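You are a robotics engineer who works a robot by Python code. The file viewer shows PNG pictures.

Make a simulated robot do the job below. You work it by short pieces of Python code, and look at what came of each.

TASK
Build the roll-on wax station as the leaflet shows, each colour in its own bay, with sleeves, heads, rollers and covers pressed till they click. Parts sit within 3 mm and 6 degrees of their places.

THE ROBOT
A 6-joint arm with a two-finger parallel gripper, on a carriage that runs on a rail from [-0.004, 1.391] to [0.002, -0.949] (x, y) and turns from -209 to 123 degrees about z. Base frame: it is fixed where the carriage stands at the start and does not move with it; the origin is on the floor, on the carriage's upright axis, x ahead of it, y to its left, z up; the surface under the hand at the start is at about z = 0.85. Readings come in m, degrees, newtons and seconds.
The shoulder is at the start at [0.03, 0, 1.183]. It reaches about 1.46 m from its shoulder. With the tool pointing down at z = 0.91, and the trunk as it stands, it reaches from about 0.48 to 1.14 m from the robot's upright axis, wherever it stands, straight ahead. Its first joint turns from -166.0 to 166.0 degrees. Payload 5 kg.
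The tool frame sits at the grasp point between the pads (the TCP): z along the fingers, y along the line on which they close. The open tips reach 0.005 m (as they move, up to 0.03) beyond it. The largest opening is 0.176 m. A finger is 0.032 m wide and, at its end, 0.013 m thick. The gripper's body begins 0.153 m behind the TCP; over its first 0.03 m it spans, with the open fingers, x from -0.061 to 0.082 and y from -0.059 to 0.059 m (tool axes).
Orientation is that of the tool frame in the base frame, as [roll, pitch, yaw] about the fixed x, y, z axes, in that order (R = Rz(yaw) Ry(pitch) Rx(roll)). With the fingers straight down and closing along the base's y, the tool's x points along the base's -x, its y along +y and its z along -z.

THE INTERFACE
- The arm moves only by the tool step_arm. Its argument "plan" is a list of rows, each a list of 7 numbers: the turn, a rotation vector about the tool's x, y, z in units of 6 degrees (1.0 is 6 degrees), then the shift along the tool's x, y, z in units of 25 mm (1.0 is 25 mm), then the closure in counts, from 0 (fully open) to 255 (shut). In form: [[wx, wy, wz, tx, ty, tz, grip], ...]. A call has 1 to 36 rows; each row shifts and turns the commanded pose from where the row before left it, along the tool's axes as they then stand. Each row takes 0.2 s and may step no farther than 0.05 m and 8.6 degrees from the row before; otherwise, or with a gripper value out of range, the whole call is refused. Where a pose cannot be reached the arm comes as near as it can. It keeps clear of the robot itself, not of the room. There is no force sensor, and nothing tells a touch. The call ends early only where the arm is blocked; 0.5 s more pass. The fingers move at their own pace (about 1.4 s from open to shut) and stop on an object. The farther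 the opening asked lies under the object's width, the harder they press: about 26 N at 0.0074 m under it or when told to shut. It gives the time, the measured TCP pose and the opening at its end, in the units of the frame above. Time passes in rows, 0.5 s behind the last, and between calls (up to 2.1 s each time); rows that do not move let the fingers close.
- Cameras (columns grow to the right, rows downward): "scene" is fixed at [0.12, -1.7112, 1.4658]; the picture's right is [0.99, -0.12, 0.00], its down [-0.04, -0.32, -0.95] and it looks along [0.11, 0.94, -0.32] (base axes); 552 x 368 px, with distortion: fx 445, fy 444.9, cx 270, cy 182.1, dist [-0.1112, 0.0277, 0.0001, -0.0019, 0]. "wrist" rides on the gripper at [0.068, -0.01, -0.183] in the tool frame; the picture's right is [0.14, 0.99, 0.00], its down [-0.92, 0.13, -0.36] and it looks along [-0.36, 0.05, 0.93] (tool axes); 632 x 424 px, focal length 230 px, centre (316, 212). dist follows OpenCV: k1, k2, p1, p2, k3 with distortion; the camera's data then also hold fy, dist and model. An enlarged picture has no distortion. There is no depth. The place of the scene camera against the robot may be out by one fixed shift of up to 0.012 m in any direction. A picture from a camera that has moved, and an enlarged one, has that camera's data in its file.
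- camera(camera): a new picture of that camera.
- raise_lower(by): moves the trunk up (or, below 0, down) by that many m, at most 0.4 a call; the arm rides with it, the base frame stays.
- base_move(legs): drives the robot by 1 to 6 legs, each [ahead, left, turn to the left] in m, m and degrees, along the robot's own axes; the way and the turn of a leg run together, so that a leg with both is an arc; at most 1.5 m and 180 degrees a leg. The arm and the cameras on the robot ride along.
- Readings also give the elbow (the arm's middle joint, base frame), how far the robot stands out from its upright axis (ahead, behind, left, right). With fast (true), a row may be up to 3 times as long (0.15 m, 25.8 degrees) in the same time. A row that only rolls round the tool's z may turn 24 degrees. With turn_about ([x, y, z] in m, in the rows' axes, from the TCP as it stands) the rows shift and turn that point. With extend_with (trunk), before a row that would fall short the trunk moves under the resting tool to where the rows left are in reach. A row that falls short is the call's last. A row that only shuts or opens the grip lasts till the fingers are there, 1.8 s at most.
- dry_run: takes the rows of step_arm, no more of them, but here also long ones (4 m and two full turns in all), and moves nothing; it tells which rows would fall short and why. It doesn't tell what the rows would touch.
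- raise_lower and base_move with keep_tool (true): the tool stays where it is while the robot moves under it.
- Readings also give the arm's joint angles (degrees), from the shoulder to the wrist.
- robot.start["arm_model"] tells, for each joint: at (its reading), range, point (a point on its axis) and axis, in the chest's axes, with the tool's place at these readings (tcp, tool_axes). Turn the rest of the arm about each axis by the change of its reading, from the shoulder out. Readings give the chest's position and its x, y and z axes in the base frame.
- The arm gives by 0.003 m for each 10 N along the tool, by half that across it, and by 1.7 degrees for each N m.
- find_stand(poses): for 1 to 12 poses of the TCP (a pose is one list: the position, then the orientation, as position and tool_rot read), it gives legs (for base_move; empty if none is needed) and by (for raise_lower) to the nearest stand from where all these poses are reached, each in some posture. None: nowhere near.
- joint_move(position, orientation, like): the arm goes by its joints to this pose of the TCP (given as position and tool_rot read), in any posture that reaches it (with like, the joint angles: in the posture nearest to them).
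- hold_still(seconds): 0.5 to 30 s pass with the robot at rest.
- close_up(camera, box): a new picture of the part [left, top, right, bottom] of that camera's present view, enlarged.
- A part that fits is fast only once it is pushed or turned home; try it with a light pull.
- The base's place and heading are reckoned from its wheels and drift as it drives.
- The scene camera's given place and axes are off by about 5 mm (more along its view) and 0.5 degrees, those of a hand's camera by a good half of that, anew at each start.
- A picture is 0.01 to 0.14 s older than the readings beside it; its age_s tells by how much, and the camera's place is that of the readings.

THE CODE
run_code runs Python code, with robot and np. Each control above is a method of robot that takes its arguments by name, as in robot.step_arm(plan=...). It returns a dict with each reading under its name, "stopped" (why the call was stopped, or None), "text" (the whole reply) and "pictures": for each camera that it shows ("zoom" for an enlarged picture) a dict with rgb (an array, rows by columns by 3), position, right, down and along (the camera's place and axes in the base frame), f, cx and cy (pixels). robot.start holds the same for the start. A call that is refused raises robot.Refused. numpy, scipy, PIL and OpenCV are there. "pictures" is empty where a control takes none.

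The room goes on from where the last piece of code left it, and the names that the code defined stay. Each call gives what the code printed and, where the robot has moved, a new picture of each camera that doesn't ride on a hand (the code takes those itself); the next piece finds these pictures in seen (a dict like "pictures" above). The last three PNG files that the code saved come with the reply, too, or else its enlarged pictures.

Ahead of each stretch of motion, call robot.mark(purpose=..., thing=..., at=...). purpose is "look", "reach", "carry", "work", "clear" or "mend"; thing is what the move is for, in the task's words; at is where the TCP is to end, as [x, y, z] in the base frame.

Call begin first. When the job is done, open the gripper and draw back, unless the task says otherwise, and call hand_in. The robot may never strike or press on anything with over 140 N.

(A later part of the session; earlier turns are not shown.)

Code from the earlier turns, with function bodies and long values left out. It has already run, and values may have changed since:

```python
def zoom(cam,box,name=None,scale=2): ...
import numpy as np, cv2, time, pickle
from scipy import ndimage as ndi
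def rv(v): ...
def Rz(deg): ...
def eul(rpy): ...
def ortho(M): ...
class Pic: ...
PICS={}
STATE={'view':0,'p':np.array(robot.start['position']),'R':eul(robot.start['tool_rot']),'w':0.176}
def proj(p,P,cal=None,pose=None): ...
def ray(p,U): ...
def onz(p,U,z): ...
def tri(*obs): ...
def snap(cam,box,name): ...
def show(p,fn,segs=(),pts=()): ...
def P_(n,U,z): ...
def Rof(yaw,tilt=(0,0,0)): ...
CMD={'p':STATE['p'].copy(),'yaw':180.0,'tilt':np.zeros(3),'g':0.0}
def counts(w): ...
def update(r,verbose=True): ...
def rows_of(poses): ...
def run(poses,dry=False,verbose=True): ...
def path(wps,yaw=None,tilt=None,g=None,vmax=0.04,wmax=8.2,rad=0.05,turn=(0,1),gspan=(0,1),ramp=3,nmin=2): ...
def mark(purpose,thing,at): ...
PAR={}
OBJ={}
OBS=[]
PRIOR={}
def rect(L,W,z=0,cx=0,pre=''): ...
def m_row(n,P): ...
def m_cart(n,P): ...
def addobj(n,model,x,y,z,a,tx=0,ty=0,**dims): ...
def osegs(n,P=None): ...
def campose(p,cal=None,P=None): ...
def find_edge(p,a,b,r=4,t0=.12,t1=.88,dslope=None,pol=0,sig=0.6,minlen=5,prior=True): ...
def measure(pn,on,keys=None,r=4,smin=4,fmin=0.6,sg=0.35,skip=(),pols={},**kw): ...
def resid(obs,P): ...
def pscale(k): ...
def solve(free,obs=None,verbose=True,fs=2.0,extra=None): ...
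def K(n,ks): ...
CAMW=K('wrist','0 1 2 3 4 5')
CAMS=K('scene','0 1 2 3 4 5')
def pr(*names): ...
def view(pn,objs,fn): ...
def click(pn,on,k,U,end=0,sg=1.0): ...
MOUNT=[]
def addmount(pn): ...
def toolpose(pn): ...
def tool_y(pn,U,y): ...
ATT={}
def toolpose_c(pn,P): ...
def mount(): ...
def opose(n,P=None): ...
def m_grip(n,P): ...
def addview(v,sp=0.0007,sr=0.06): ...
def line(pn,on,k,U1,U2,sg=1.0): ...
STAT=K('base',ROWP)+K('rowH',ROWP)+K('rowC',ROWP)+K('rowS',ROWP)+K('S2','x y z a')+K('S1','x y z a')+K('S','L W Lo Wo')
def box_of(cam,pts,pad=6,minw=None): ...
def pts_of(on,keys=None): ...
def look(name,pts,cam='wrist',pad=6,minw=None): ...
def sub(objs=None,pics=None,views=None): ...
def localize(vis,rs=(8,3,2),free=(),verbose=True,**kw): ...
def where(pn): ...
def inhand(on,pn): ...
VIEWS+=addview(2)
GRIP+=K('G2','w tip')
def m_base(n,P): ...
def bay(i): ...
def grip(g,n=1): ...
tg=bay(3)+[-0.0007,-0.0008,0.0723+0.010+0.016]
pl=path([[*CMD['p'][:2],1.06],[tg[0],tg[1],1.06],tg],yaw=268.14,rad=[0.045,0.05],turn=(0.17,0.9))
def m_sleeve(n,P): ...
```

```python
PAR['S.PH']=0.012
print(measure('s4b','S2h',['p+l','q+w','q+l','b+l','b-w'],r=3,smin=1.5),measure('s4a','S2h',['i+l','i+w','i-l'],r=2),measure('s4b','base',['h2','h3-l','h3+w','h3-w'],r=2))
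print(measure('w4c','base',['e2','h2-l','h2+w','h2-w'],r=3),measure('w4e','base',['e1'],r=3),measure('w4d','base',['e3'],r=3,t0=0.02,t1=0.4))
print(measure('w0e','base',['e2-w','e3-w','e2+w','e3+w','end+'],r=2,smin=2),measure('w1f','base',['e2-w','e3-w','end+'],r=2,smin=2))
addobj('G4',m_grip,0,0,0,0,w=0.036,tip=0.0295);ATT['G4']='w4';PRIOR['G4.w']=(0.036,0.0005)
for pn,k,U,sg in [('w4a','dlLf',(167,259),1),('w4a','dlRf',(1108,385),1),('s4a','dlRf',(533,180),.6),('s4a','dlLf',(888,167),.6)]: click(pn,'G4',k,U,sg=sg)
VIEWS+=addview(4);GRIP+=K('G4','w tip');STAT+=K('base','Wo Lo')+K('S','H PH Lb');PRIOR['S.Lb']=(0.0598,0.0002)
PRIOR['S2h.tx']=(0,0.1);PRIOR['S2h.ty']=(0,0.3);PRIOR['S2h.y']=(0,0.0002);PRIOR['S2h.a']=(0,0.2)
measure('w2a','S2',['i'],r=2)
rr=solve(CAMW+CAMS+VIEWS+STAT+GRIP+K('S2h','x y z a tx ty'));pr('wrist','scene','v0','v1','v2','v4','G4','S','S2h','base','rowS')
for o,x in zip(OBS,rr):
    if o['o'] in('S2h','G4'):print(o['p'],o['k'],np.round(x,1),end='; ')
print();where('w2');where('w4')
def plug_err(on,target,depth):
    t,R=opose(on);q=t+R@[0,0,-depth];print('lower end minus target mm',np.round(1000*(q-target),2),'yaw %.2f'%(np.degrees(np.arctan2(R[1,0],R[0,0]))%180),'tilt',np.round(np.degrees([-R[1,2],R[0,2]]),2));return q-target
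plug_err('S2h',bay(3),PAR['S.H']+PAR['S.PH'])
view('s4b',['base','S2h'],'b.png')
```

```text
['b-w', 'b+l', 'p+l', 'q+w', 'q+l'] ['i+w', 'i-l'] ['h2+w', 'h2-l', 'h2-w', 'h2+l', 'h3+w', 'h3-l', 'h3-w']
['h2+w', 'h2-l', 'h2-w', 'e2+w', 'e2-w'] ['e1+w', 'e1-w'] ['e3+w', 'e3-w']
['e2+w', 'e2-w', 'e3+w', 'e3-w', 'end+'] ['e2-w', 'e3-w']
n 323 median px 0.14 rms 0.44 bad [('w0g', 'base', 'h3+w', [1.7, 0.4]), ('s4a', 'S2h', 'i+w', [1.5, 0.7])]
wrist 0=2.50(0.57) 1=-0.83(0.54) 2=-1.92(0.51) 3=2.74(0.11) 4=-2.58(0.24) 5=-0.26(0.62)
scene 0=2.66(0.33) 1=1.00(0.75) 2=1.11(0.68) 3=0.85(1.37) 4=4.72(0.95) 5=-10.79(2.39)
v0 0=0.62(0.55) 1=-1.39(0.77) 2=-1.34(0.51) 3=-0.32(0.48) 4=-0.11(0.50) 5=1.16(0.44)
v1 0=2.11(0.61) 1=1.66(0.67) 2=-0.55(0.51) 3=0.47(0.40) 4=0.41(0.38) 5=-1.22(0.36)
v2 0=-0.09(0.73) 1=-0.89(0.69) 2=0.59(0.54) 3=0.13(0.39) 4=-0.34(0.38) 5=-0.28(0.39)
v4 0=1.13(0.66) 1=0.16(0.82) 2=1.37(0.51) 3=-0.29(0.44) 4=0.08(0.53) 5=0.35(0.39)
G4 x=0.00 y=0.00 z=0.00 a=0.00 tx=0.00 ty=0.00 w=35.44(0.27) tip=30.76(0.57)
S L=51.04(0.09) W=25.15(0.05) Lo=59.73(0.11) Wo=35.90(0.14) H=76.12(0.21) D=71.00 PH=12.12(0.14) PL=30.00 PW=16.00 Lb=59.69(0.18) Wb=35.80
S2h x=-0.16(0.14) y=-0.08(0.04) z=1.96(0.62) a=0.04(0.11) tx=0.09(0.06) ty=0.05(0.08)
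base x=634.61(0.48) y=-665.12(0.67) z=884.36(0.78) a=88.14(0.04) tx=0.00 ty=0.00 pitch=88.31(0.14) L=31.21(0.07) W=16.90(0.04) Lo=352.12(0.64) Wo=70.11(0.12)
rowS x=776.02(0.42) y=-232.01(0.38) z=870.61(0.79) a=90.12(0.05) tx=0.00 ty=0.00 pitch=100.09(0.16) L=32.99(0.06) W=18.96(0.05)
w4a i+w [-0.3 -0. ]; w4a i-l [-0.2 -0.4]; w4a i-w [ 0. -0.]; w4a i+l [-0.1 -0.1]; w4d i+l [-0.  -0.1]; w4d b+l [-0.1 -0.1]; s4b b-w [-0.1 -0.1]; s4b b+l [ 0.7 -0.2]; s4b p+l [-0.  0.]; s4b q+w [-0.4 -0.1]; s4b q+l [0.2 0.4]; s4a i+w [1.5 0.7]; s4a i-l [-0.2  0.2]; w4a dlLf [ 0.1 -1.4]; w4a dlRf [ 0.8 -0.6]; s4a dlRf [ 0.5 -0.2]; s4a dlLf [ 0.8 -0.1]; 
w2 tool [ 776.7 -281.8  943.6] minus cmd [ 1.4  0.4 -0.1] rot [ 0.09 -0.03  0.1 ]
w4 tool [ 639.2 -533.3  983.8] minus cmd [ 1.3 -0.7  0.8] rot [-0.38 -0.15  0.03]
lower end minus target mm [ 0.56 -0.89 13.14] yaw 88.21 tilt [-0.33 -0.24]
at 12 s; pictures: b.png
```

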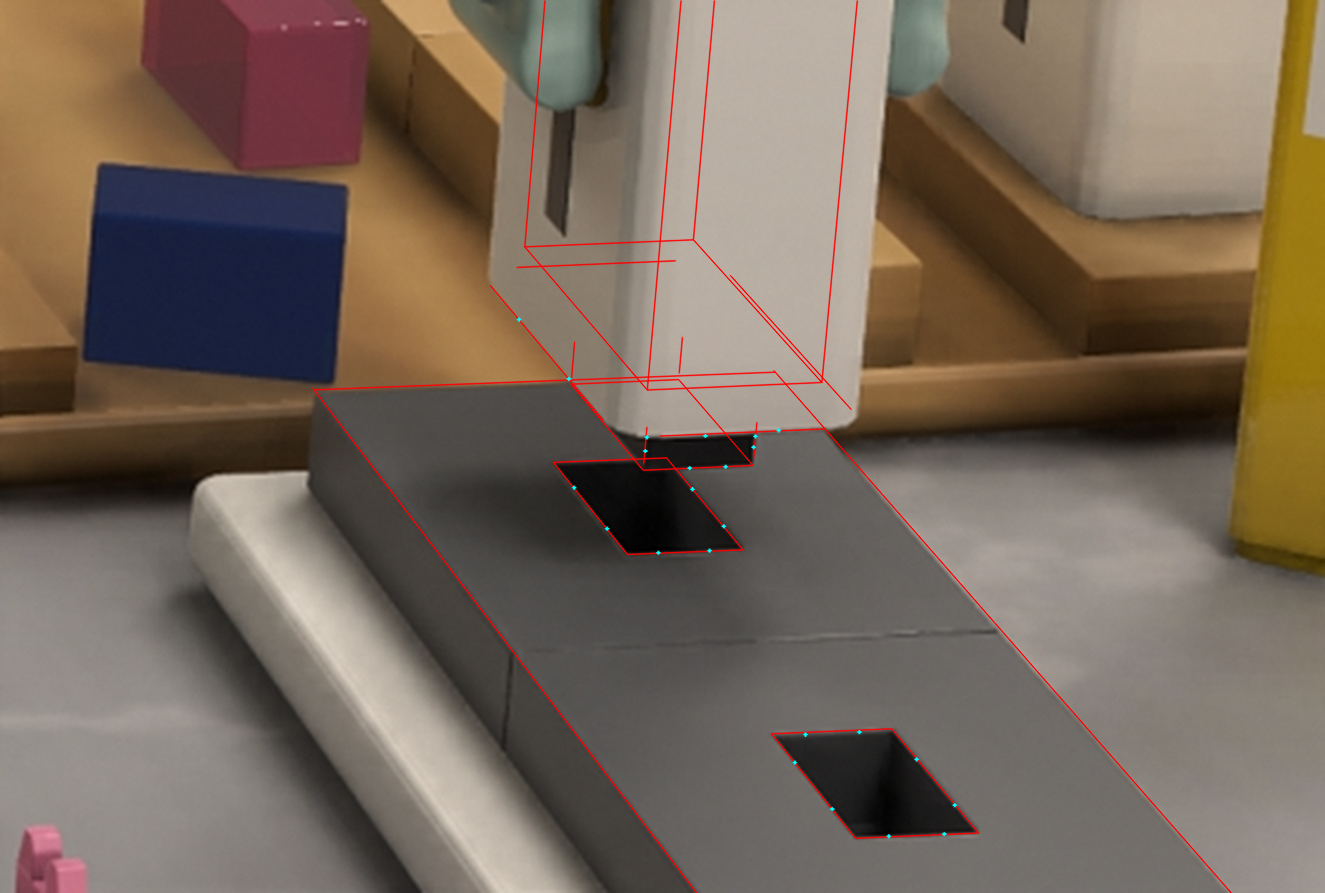

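```python
PRIOR.update({'base.pitch':(0.088,0.00005),'rowH.pitch':(0.1,0.00005),'rowC.pitch':(0.1,0.00005),'rowS.pitch':(0.1,0.00005)})
rr=solve(CAMW+CAMS+VIEWS+STAT+GRIP+K('S2h','x y z a tx ty'));pr('base','S','S2h')
e=plug_err('S2h',bay(3),PAR['S.H']+PAR['S.PH'])
tg=CMD['p']-e+[0,0,0.002]
r=run(path([tg],vmax=0.006,ramp=2))
def held(name,model,pn,like):
    addobj(name,model,*[PAR[like+'.'+k] for k in 'x y z a tx ty'.split()]);ATT[name]=pn
    for k in 'y a tx ty'.split():
        if like+'.'+k in PRIOR:PRIOR[name+'.'+k]=PRIOR[like+'.'+k]
snap('wrist',None,'w5');addmount('w5');held('S2h5',m_sleeve,'w5','S2h')
look('w5a',np.r_[pts_of('S2h5',['i','b+l'])]);look('w5b',pts_of('base',['h2']),minw=100);look('w5e',pts_of('base',['h1']),minw=100);look('w5f',np.r_[pts_of('rowC',['h1']),pts_of('rowH',['h1'])]);look('s5b',[bay(3),bay(3)+[0,0,0.02]],'scene',minw=60)
localize({'w5b':{'base':['h2','e2']},'w5e':{'base':['h1-w','h1+w','h1+l']},'w5f':{'rowC':['h1'],'rowH':['h1']}},rs=(14,5,2))
measure('w5a','S2h5',['i','b+l'],r=3);print(measure('s5b','S2h5',['p+l','q+w','q+l','b+l','b-w'],r=2,smin=1.5))
solve(addview(5)+K('S2h5','x y z a tx ty'),sub(views=[5])+sub(pics=['s5b']));pr('v5','S2h5');where('w5')
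e=plug_err('S2h5',bay(3),PAR['S.H']+PAR['S.PH'])
view('s5b',['base','S2h5'],'b.png');show('s5b','a.png')
```

```text
n 323 median px 0.14 rms 0.45 bad [('w0g', 'base', 'h3+w', [1.7, 0.5]), ('w0g', 'base', 'h3+l', [1.4, 1.5]), ('s4a', 'S2h', 'i+w', [1.6, 0.7])]
base x=634.75(0.48) y=-664.25(0.39) z=884.86(0.71) a=88.14(0.04) tx=0.00 ty=0.00 pitch=88.05(0.04) L=31.09(0.06) W=16.86(0.03) Lo=351.33(0.39) Wo=69.94(0.06)
S L=50.94(0.05) W=25.10(0.04) Lo=59.63(0.07) Wo=35.84(0.13) H=75.87(0.16) D=71.00 PH=12.13(0.14) PL=30.00 PW=16.00 Lb=59.68(0.18) Wb=35.80
S2h x=-0.12(0.14) y=-0.07(0.04) z=2.18(0.62) a=0.04(0.11) tx=0.08(0.06) ty=0.09(0.08)
lower end minus target mm [ 0.57 -0.78 13.13] yaw 88.21 tilt [-0.28 -0.23]
v5 t=12.9 stopped: None pos [ 0.6383 -0.5313  0.9727] meas-cmd mm [1.  0.5 0.9] rot err [-0.3   0.11  0.06] w 0.0362 j [41.0, 42.1, 0.0, 97.7, -0.4, 40.0, -128.9] chest [0.001, 0.0005, 1.1838]
n 17 median px 0.13 rms 0.57 bad [('w5b', 'base', 'e2-w', [-1.5, -2.3])]
v5 0=-1.35(0.41) 1=-0.51(0.55) 2=0.29(0.10) 3=-0.17(0.15) 4=1.12(0.14) 5=2.00(0.11)
['b-w', 'b+l', 'p+l', 'q+l']
n 25 median px 0.14 rms 0.59 bad [('w5b', 'base', 'e2-w', [-1.5, -2.2]), ('s5b', 'S2h5', 'b+l', [-1.4, -1.9])]
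v5 0=-1.59(0.37) 1=-0.59(0.55) 2=0.30(0.10) 3=-0.19(0.15) 4=1.21(0.13) 5=2.06(0.10)
S2h5 x=0.07(0.05) y=0.01(0.04) z=1.78(0.12) a=0.10(0.13) tx=0.08(0.06) ty=0.04(0.05)
w5 tool [ 638.6 -531.7  973.9] minus cmd [1.3 0.1 2. ] rot [-0.44 -0.11 -0.  ]
lower end minus target mm [-0.1  -0.16  2.81] yaw 88.23 tilt [-0.4  -0.19]
at 13 s; pictures: scene, b.png, a.png
```

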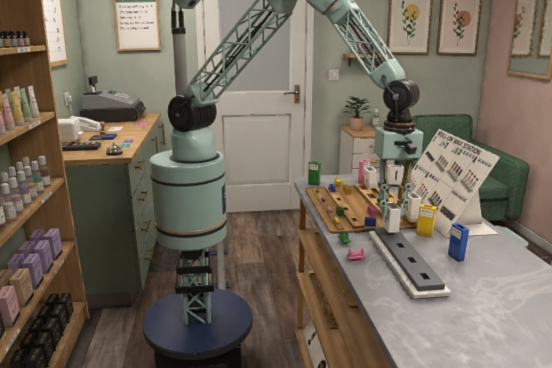

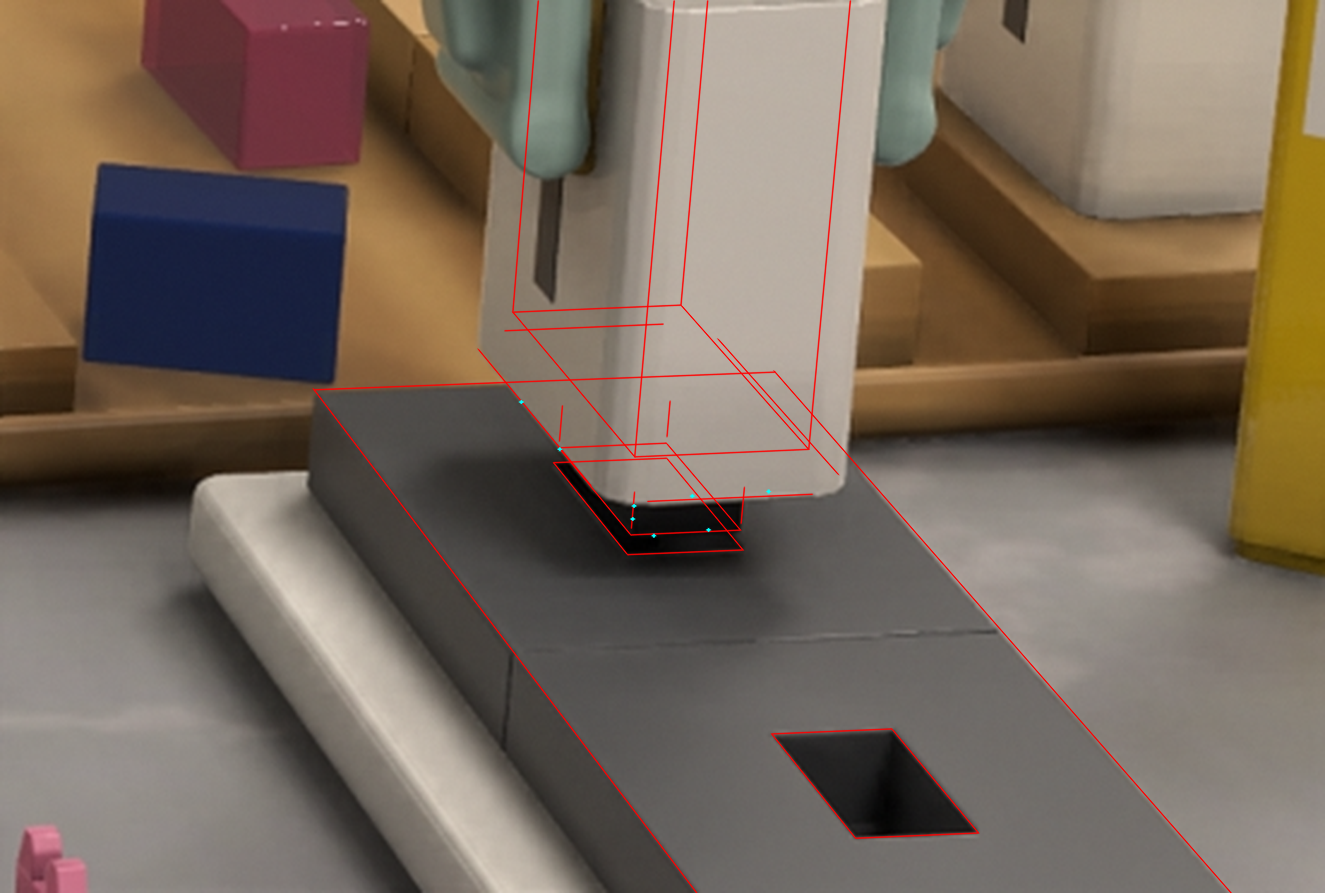

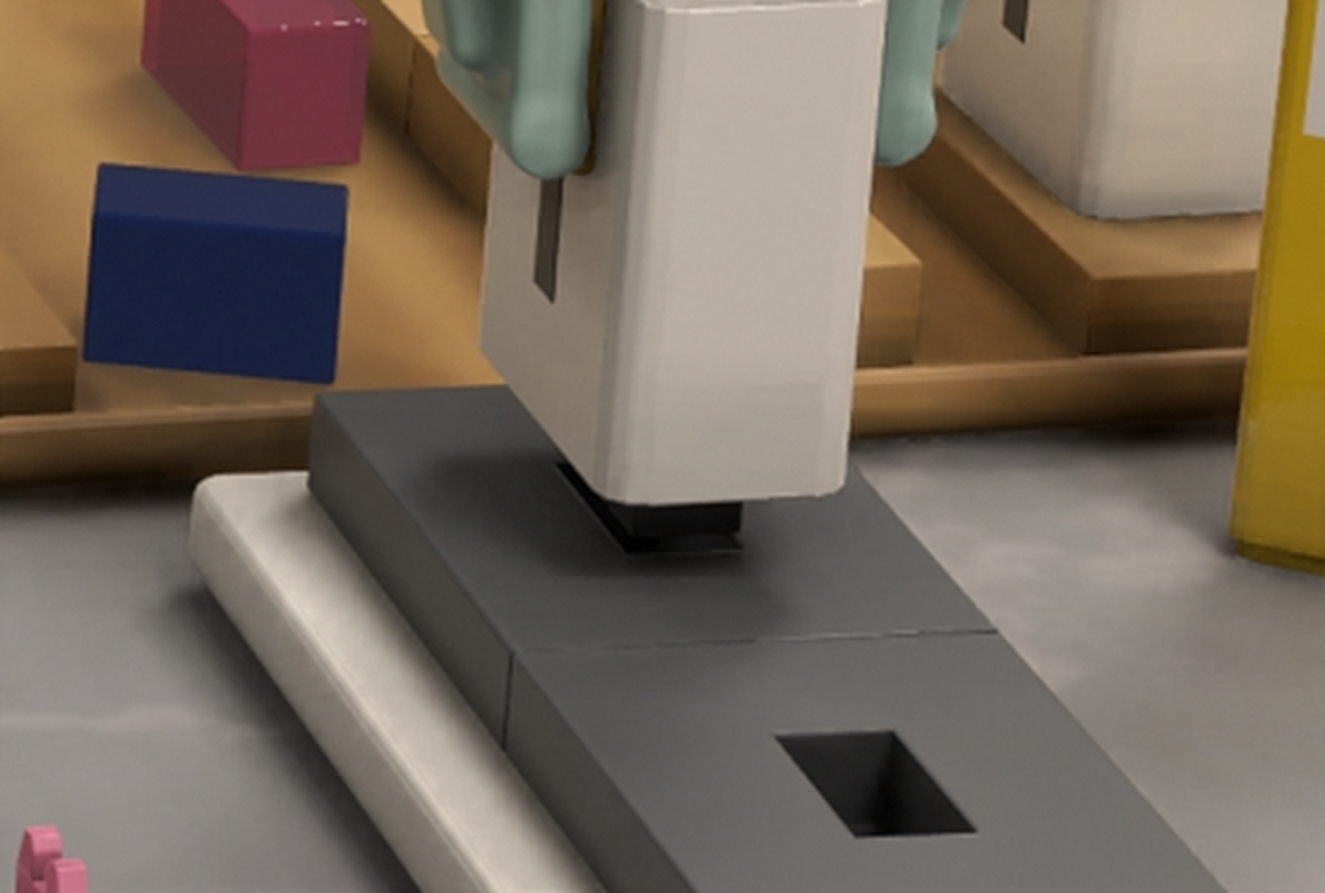

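```python
seat=CMD['p']-e-[0,0,PAR['S.PH']]
mark('work','sleeve',seat)
r=run(path([seat+[0,0,0.005]],vmax=0.004,ramp=2))
if STATE['p'][2]-CMD['p'][2]<0.0035:
    r=run(path([seat-[0,0,0.005]],vmax=0.004,ramp=2))
def base_check(tag,i,prev):
    snap('wrist',None,'w'+tag);addmount('w'+tag);n='S2h'+tag;held(n,m_sleeve,'w'+tag,prev)
    look('w%sa'%tag,np.r_[pts_of(n,['i','b+l'])]);look('w%sb'%tag,pts_of('base',['h2']),minw=100);look('w%sf'%tag,np.r_[pts_of('rowC',['h1']),pts_of('rowH',['h1'])]);look('s%sb'%tag,[bay(3),bay(3)+[0,0,0.02]],'scene',minw=60)
    localize({'w%sb'%tag:{'base':['h2','e2']},'w%sf'%tag:{'rowC':['h1'],'rowH':['h1']}},rs=(14,5,2))
    for rr in(8,3):
        measure('w%sa'%tag,n,['i','b+l'],r=rr);solve(K(n,'x y z a tx ty'),sub([n]),verbose=False)
    pr(n);where('w'+tag);plug_err(n,bay(3),PAR['S.H']);show('s%sb'%tag,'a.png');view('w%sa'%tag,[n],'b.png')
base_check('7',3,'S2h5')
```

```text
v6 t=14.0 stopped: None pos [ 0.6394 -0.533   0.9618] meas-cmd mm [ 2.  -1.4 -0.1] rot err [-0.   -0.1   0.06] w 0.0362 j [41.2, 42.9, 0.0, 97.7, 0.2, 39.5, -129.6] chest [0.001, 0.0005, 1.1838]
v7 t=14.9 stopped: None pos [ 0.6401 -0.5322  0.9562] meas-cmd mm [ 2.7 -0.6  4.3] rot err [0.   0.1  0.06] w 0.0362 j [41.1, 43.2, 0.0, 97.6, -0.1, 39.3, -129.2] chest [0.0005, 0.0009, 1.184]
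n 14 median px 0.19 rms 1.05 bad [('w7b', 'base', 'h2-l', [-2.8, -3.2]), ('w7b', 'base', 'e2-w', [-1.9, -2.6])]
v7 0=-0.68(0.62) 1=-0.77(0.50) 2=0.38(0.15) 3=-0.27(0.13) 4=2.08(0.17) 5=1.63(0.20)
S2h7 x=0.40(0.07) y=-0.03(0.03) z=1.94(0.19) a=-0.00(0.11) tx=0.00(0.10) ty=0.00(0.06)
w7 tool [ 638.9 -532.6  959.3] minus cmd [ 1.5 -1.   7.4] rot [0.04 0.01 0.03]
lower end minus target mm [-0.14 -0.67  0.51] yaw 88.17 tilt [0.05 0.01]
at 15 s; pictures: scene, a.png, b.png
```

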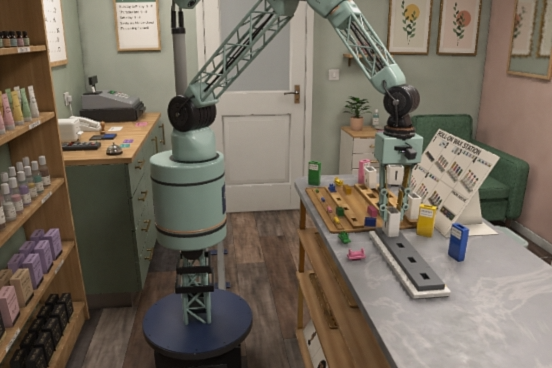

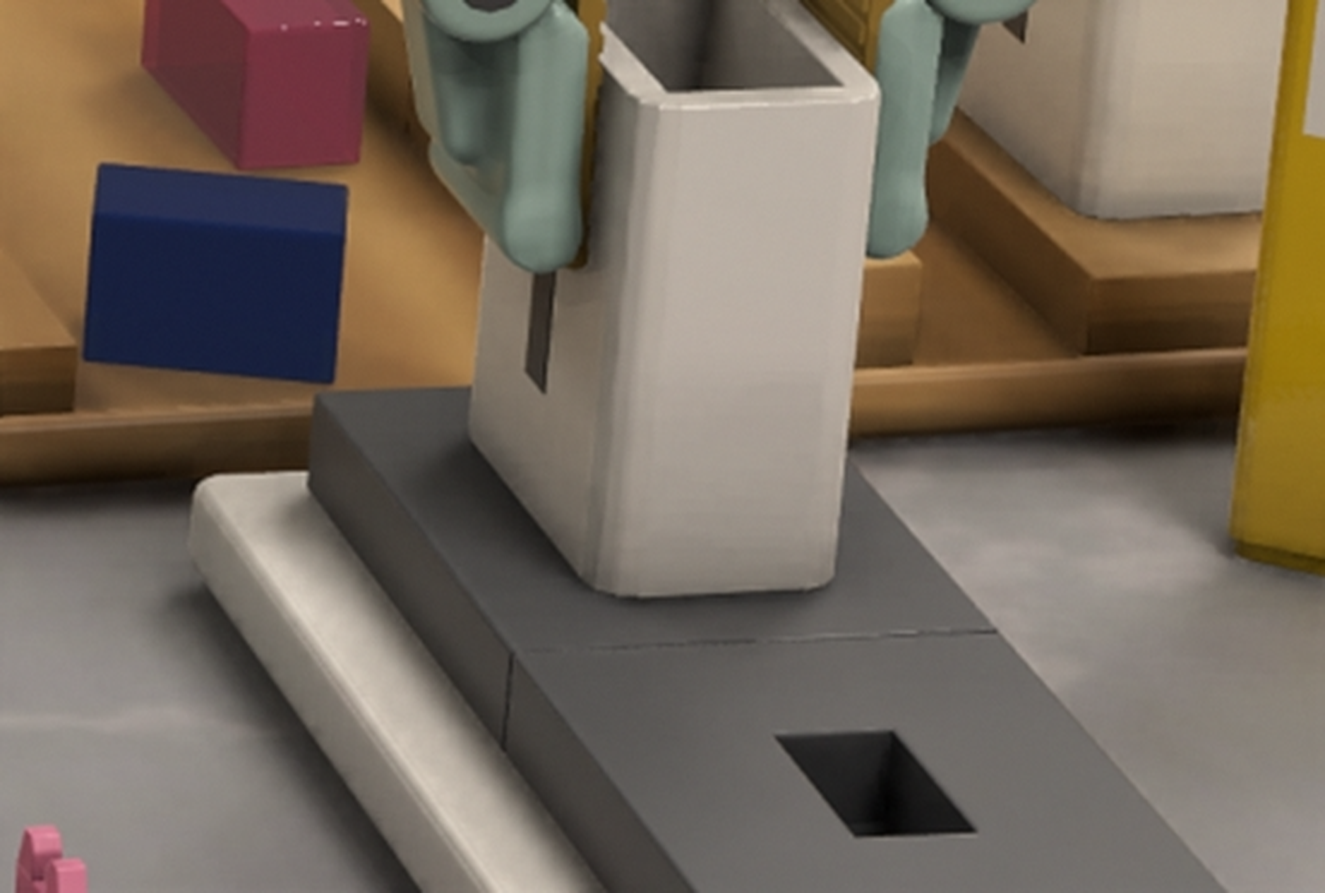

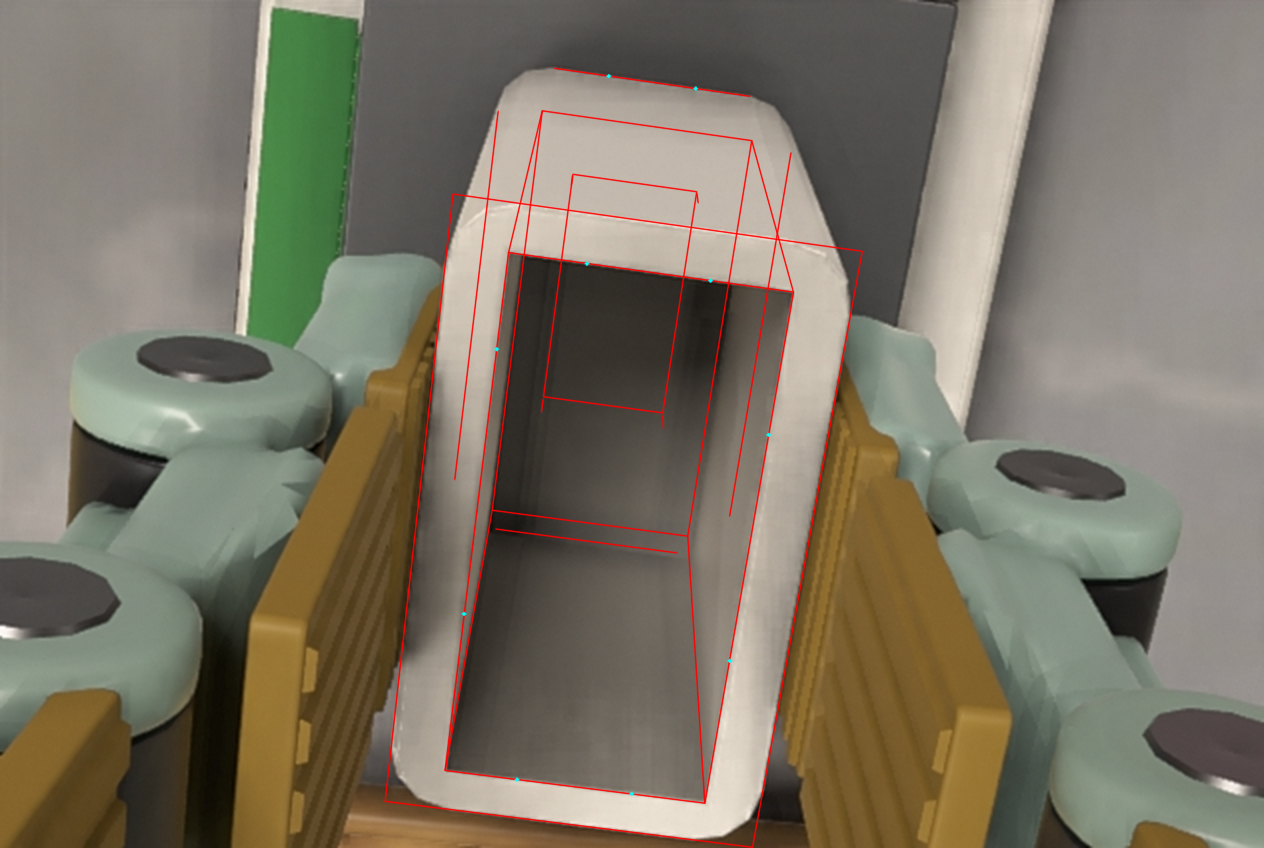

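```python
MT=mount();print(MT[0],np.std([m[0] for m in MOUNT],0))
def mount(): return MT
def shift(pa,pb,pts,pad=6):
    """picture shift (px) of the patch round the world points between two pictures with the same box"""
    a,b=PICS[pa],PICS[pb];uv=proj(a,pts);lo=np.maximum(uv.min(0)-pad,14).astype(int);hi=np.minimum(uv.max(0)+pad,[a.rgb.shape[1]-14,a.rgb.shape[0]-14]).astype(int)
    def G(p):
        g=p.rgb.astype(np.float32);return np.dstack([ndi.gaussian_gradient_magnitude(g[...,k],1.0) for k in range(3)]).sum(2)
    A,B=G(a),G(b);m=cv2.matchTemplate(B[lo[1]-13:hi[1]+13,lo[0]-13:hi[0]+13],A[lo[1]:hi[1],lo[0]:hi[0]],cv2.TM_CCOEFF_NORMED)
    j,i=np.unravel_index(m.argmax(),m.shape)
    def sp(v,k): return k+(0.5*(v[k-1]-v[k+1])/(v[k-1]-2*v[k]+v[k+1]) if 0<k<len(v)-1 else 0)
    s=np.array([sp(m[j],i),sp(m[:,i],j)])-13;C,R=campose(a);d=(np.mean(pts,0)-C)@R[:,2]
    return np.round(1000*s*d/a.f*[1,-1/0.9],2),round(float(m.max()),2)   # mm to the right, mm up
r=run(path([seat+[0,0,0.004]],vmax=0.004,ramp=2))
look('s8b',[bay(3),bay(3)+[0,0,0.02]],'scene',minw=60)
print('sleeve',shift('s7b','s8b',pts_of('S2h7',['i+l'])),shift('s7b','s8b',pts_of('S2h7',['b+l'])),'base',shift('s7b','s8b',pts_of('base',['h2'])));show('s8b','a.png')
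```

```text
[ 0.0676 -0.01   -0.1828] [0.0015 0.0006 0.0009]
v8 t=15.9 stopped: None pos [ 0.6401 -0.5322  0.9562] meas-cmd mm [ 2.7 -0.6 -4.7] rot err [0.   0.1  0.06] w 0.0362 j [41.1, 43.0, 0.0, 97.7, -0.1, 39.3, -129.2] chest [0.0011, 0.0002, 1.1836]
sleeve (array([0.  , 0.02]), 1.0) (array([-0.16,  0.02]), 1.0) base (array([0.  , 0.01]), 1.0)
at 16 s; pictures: scene, a.png
```

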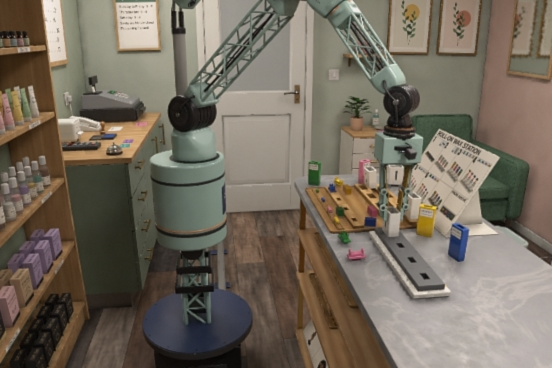

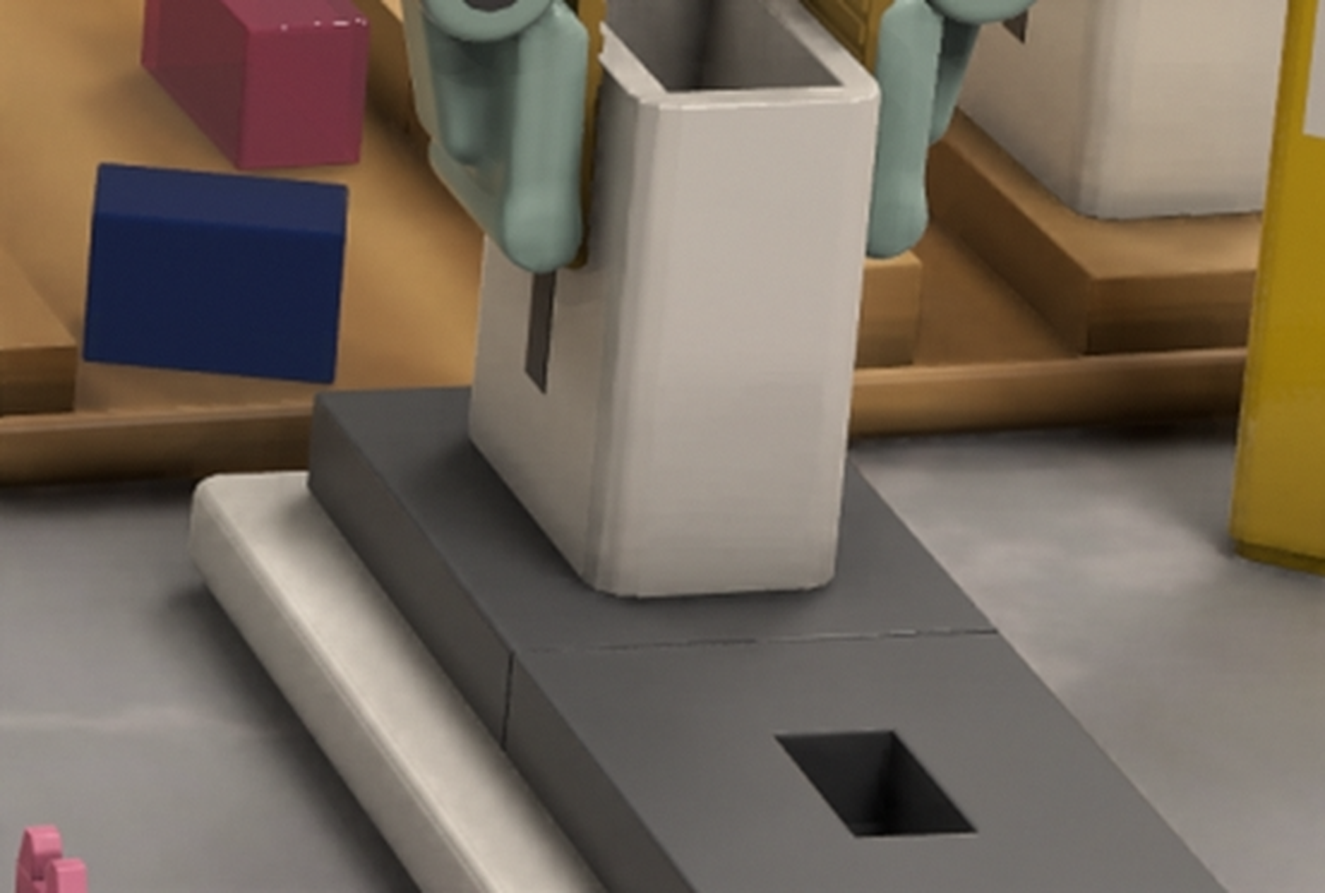

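```python
OBS[:]=[o for o in OBS if not(PICS[o['p']].view in(5,7) or o['o'] in('S2h5','S2h7'))]
rr=solve(CAMW+CAMS+VIEWS+STAT+GRIP+K('S2h','x y z a tx ty'));pr('wrist','scene','base','S','S2h','S1','G1','G2','G4')
for pn in['w1','w2','w4']:where(pn)
OFF=np.array([0.0012,0.0,0.0003])
def seat_obj(name,model,i,z):
    b=bay(i);addobj(name,model,b[0],b[1],z,PAR['base.a'])
seat_obj('SB3',m_sleeve,3,PAR['base.z']+0.076)
def release(w,thing,zc):
    mark('clear',thing,[*CMD['p'][:2],zc]);return run(grip(counts(w)))
def reach(thing,tg,yaw,w,zc,tilt=(0,0,0),rad=(0.03,0.03),turn=(0.15,0.85),via=(),gspan=(0.15,0.7),go=True,vmax=0.04):
    tg=np.array(tg,float);up=Rof(yaw,tilt)[:,2];top=tg-up*(zc-tg[2])/-up[2]
    wps=[[*CMD['p'][:2],zc]]+list(via)+[top,tg]
    if abs(CMD['p'][2]-zc)<0.003 or CMD['p'][2]>zc: wps=wps[1:];rad=rad[1:]
    pl=path(wps,yaw=yaw,tilt=tilt,g=None if w is None else counts(w),rad=rad,turn=turn,gspan=gspan,vmax=vmax)
    if not go: return pl
    txt=run(pl,dry=True);assert txt=='every row is in reach',txt
    mark('reach' if w is not None else 'carry',thing,tg);return run(pl)
release(0.056,'sleeve',1.02)
t,R=opose('S1');r=reach('sleeve',t+[0,0,-0.002]-OFF,270.15,0.056,1.03)
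V=STATE['view'];snap('wrist',None,'w%d'%V);look('w%da'%V,pts_of('S1',['i']))
localize({'w%da'%V:{'S1':['i']}},rs=(12,4,2));where('w%d'%V);inhand('S1','w%d'%V);view('w%d'%V,['S1','SB3'],'a.png')
```

```text
n 323 median px 0.15 rms 0.44 bad [('w0g', 'base', 'h3+w', [1.7, 0.5]), ('w0g', 'base', 'h3+l', [1.3, 1.4]), ('s4a', 'S2h', 'i+w', [1.6, 0.7])]
wrist 0=2.32(0.57) 1=-0.38(0.53) 2=-1.91(0.51) 3=2.51(0.11) 4=-2.05(0.24) 5=0.14(0.58)
scene 0=2.55(0.33) 1=0.97(0.75) 2=1.26(0.68) 3=1.93(1.24) 4=4.21(0.93) 5=-7.65(0.89)
base x=634.89(0.48) y=-664.39(0.39) z=884.88(0.71) a=88.15(0.04) tx=0.00 ty=0.00 pitch=88.05(0.04) L=31.10(0.06) W=16.86(0.03) Lo=351.29(0.39) Wo=69.93(0.06)
S L=50.95(0.05) W=25.10(0.04) Lo=59.63(0.07) Wo=35.85(0.13) H=75.85(0.16) D=71.00 PH=12.13(0.14) PL=30.00 PW=16.00 Lb=59.67(0.18) Wb=35.80
S2h x=-0.03(0.14) y=-0.07(0.04) z=2.30(0.62) a=0.03(0.11) tx=0.10(0.06) ty=0.09(0.08)
S1 x=776.31(0.39) y=-382.18(0.37) z=946.10(0.70) a=90.18(0.19) tx=0.00 ty=0.00
G1 x=0.00 y=0.00 z=0.00 a=0.00 tx=0.00 ty=0.00 w=70.02(0.18) tip=29.70(0.53)
G2 x=0.00 y=0.00 z=0.00 a=0.00 tx=0.00 ty=0.00 w=54.63(0.19) tip=29.62(0.57)
G4 x=0.00 y=0.00 z=0.00 a=0.00 tx=0.00 ty=0.00 w=35.45(0.27) tip=30.53(0.56)
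w1 tool [ 772.8 -283.1 1070. ] minus cmd [ 0.8 -0.1 -0. ] rot [ 0.15  0.6  -0.16]
w2 tool [ 776.7 -282.1  943.8] minus cmd [1.4 0.1 0.1] rot [ 0.1  -0.06  0.11]
w4 tool [ 639.5 -532.8  983.7] minus cmd [ 1.6 -0.2  0.7] rot [-0.37 -0.11  0.05]
v9 t=16.9 stopped: None pos [ 0.6388 -0.531   0.9606] meas-cmd mm [ 1.4  0.6 -0.3] rot err [0.   0.1  0.06] w 0.0562 j [41.1, 42.9, 0.0, 97.7, -0.1, 39.5, -129.2] chest [0.0009, 0.0005, 1.1838]
v10 t=19.5 stopped: None pos [ 0.7775 -0.3826  0.9438] meas-cmd mm [ 2.4 -0.4 -0. ] rot err [0.1  0.2  0.15] w 0.0562 j [27.1, 46.0, 0.0, 93.2, 0.0, 41.1, -117.4] chest [0.001, 0.0006, 1.1838]
n 4 median px 0.04 rms 0.06 bad []
v10 0=0.61(0.99) 1=-0.33(1.01) 2=-0.14(0.93) 3=0.92(0.19) 4=0.70(0.17) 5=1.23(0.20)
w10 tool [ 777.2 -382.6  943.5] minus cmd [ 2.1 -0.4 -0.3] rot [0.07 0.14 0.15]
S1 in hand frame mm [-0.4 -0.9  2.6] yaw 179.88 tilt [ 0.13 -0.07]
at 19 s; pictures: scene, a.png
```

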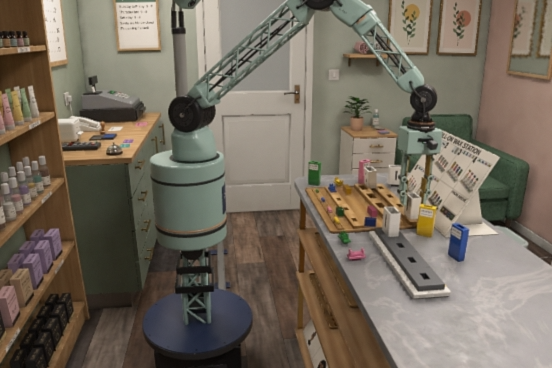

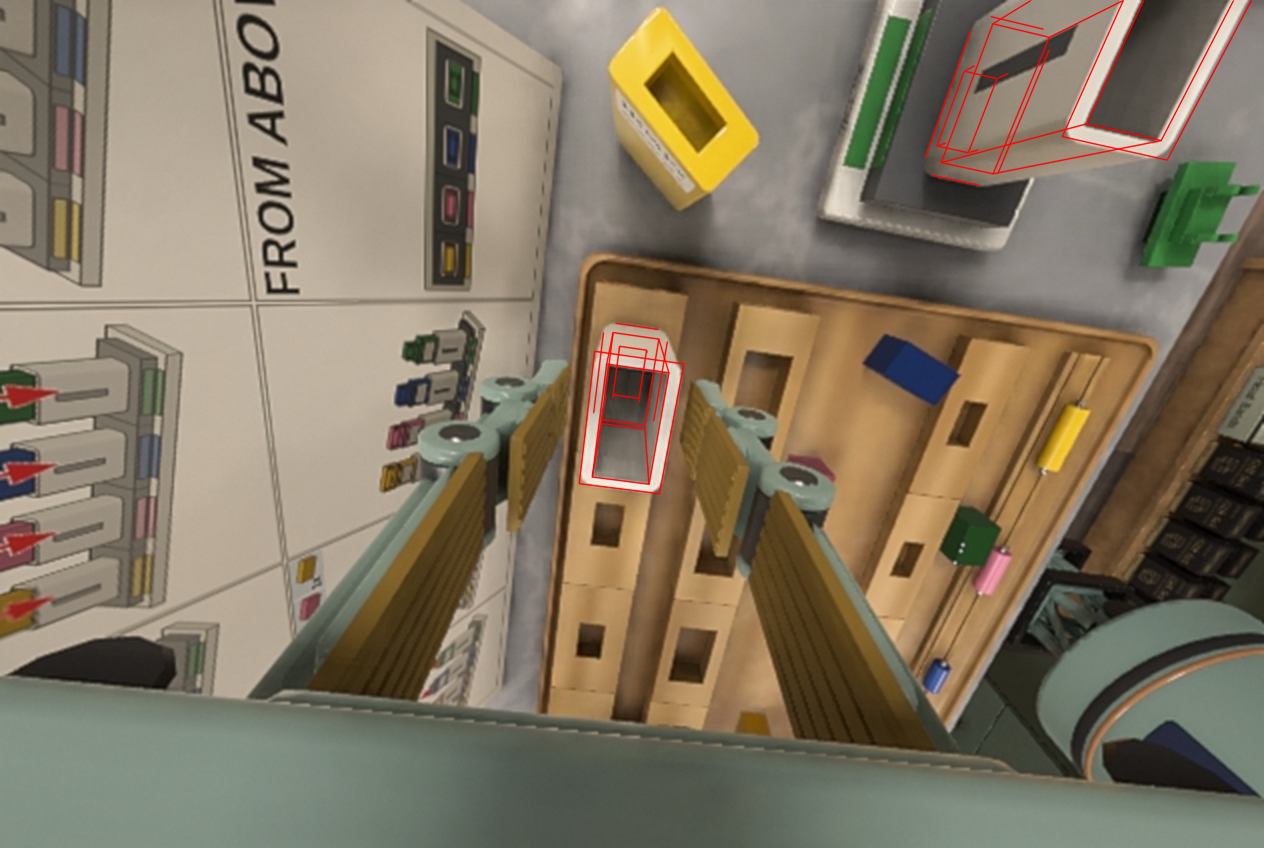

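```python
for n,box in [('w10y',[290,0,400,110]),('w10b',[415,150,520,235]),('w10h',[540,70,632,140]),('w10r',[480,190,585,260]),('w10c',[450,240,555,310]),('w10s',[260,240,380,350])]: snap('wrist',box,n)
localize({'w10a':{'S1':['i']},'w10b':{'rowH':['h0']},'w10s':{'rowS':['h1','h2'],'rowC':['h2']}},rs=(3,2));where('w10');VIEWS+=addview(10)
r=run(grip(255))
def hover_sleeve(i,dz=0.0):
    return bay(i)+[0,0,0.088-0.0023+0.004+dz]-np.array([0.0015,-0.0002,0.0007])
tg=hover_sleeve(2);r=reach('sleeve',tg,268.1,None,1.068,rad=(0.045,0.03))
def sleeve_hover_check(i,like='S2h',r0=14):
    V=STATE['view'];tag=str(V);snap('wrist',None,'w'+tag);n='Sh'+tag;held(n,m_sleeve,'w'+tag,like)
    look('w%sa'%tag,np.r_[pts_of(n,['i','b+l'])]);vis={}
    if i>=1: look('w%sb'%tag,pts_of('base',['h%d'%(i-1)]),minw=100);vis['w%sb'%tag]={'base':['h%d'%(i-1),'e%d'%(i-1)]}
    if i>=2: look('w%se'%tag,pts_of('base',['h%d'%(i-2)]),minw=100);vis['w%se'%tag]={'base':['h%d-w'%(i-2),'h%d+w'%(i-2),'h%d+l'%(i-2)]}
    if i<=1: look('w%sd'%tag,pts_of('base',['end-']),minw=100);vis['w%sd'%tag]={'base':['end-','e0']}
    look('s%sb'%tag,[bay(i),bay(i)+[0,0,0.02]],'scene',minw=60)
    localize(vis,rs=(r0,5,2))
    for rr in(10,3):
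        measure('w%sa'%tag,n,['i','b+l'],r=rr);solve(K(n,'x y z a tx ty'),sub([n]),verbose=False)
    pr(n);where('w'+tag);e=plug_err(n,bay(i),0.088)
    print(measure('s%sb'%tag,n,['p+l','q+w','q+l','b-w'],r=2,smin=1.5),np.round(resid(sub(pics=['s%sb'%tag]),PAR),1).tolist())
    solve(addview(V)+K(n,'x y z a tx ty'),sub(views=[V])+sub(pics=['s%sb'%tag]));e=plug_err(n,bay(i),0.088)
    view('s%sb'%tag,[n,'base'],'a.png');view('w%sa'%tag,[n],'b.png');view(list(vis)[0],['base'],'c.png');return n,e
n,e=sleeve_hover_check(2)
```

```text
n 20 median px 0.14 rms 0.22 bad []
v10 0=2.09(0.30) 1=0.50(0.32) 2=0.44(0.19) 3=1.14(0.08) 4=0.25(0.07) 5=1.65(0.11)
w10 tool [ 777.2 -382.8  944.1] minus cmd [ 2.1 -0.6  0.3] rot [0.16 0.18 0.19]
v11 t=20.6 stopped: None pos [ 0.7758 -0.3828  0.9439] meas-cmd mm [ 0.7 -0.6  0.1] rot err [-0.    0.1   0.15] w 0.036 j [27.1, 45.9, 0.0, 93.3, 0.0, 40.9, -117.4] chest [0.0009, 0.0006, 1.1838]
v12 t=23.8 stopped: None pos [ 0.6359 -0.6197  0.972 ] meas-cmd mm [ 1.1  0.5 -1.9] rot err [0.  0.1 0.4] w 0.036 j [45.6, 46.0, 0.0, 88.1, -0.2, 45.8, -134.0] chest [0.001, 0.0005, 1.1838]
n 9 median px 0.17 rms 0.49 bad [('w12b', 'base', 'h1-l', [1.4, 1.3])]
v12 0=0.11(0.93) 1=-0.08(0.96) 2=1.84(0.38) 3=0.51(0.27) 4=0.52(0.26) 5=0.99(0.15)
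Sh12 x=-0.38(0.08) y=0.18(0.04) z=2.06(0.20) a=-0.02(0.12) tx=-0.00(0.10) ty=0.01(0.06)
w12 tool [ 636.4 -621.6  975.4] minus cmd [ 1.6 -1.5  1.5] rot [-0.11 -0.03  0.37]
lower end minus target mm [ 0.29 -1.03  4.54] yaw 88.45 tilt [-0.1  -0.03]
['b-w', 'q+w', 'q+l'] [[0.7, 0.5], [0.7, -0.3], [-2.0, -1.5]]
n 17 median px 0.13 rms 0.53 bad [('w12b', 'base', 'h1-l', [1.4, 1.3]), ('s12b', 'Sh12', 'q+l', [-1.6, -1.1])]
lower end minus target mm [ 0.16 -1.01  4.39] yaw 88.44 tilt [-0.12  0.04]
at 24 s; pictures: scene, a.png, b.png, c.png
```

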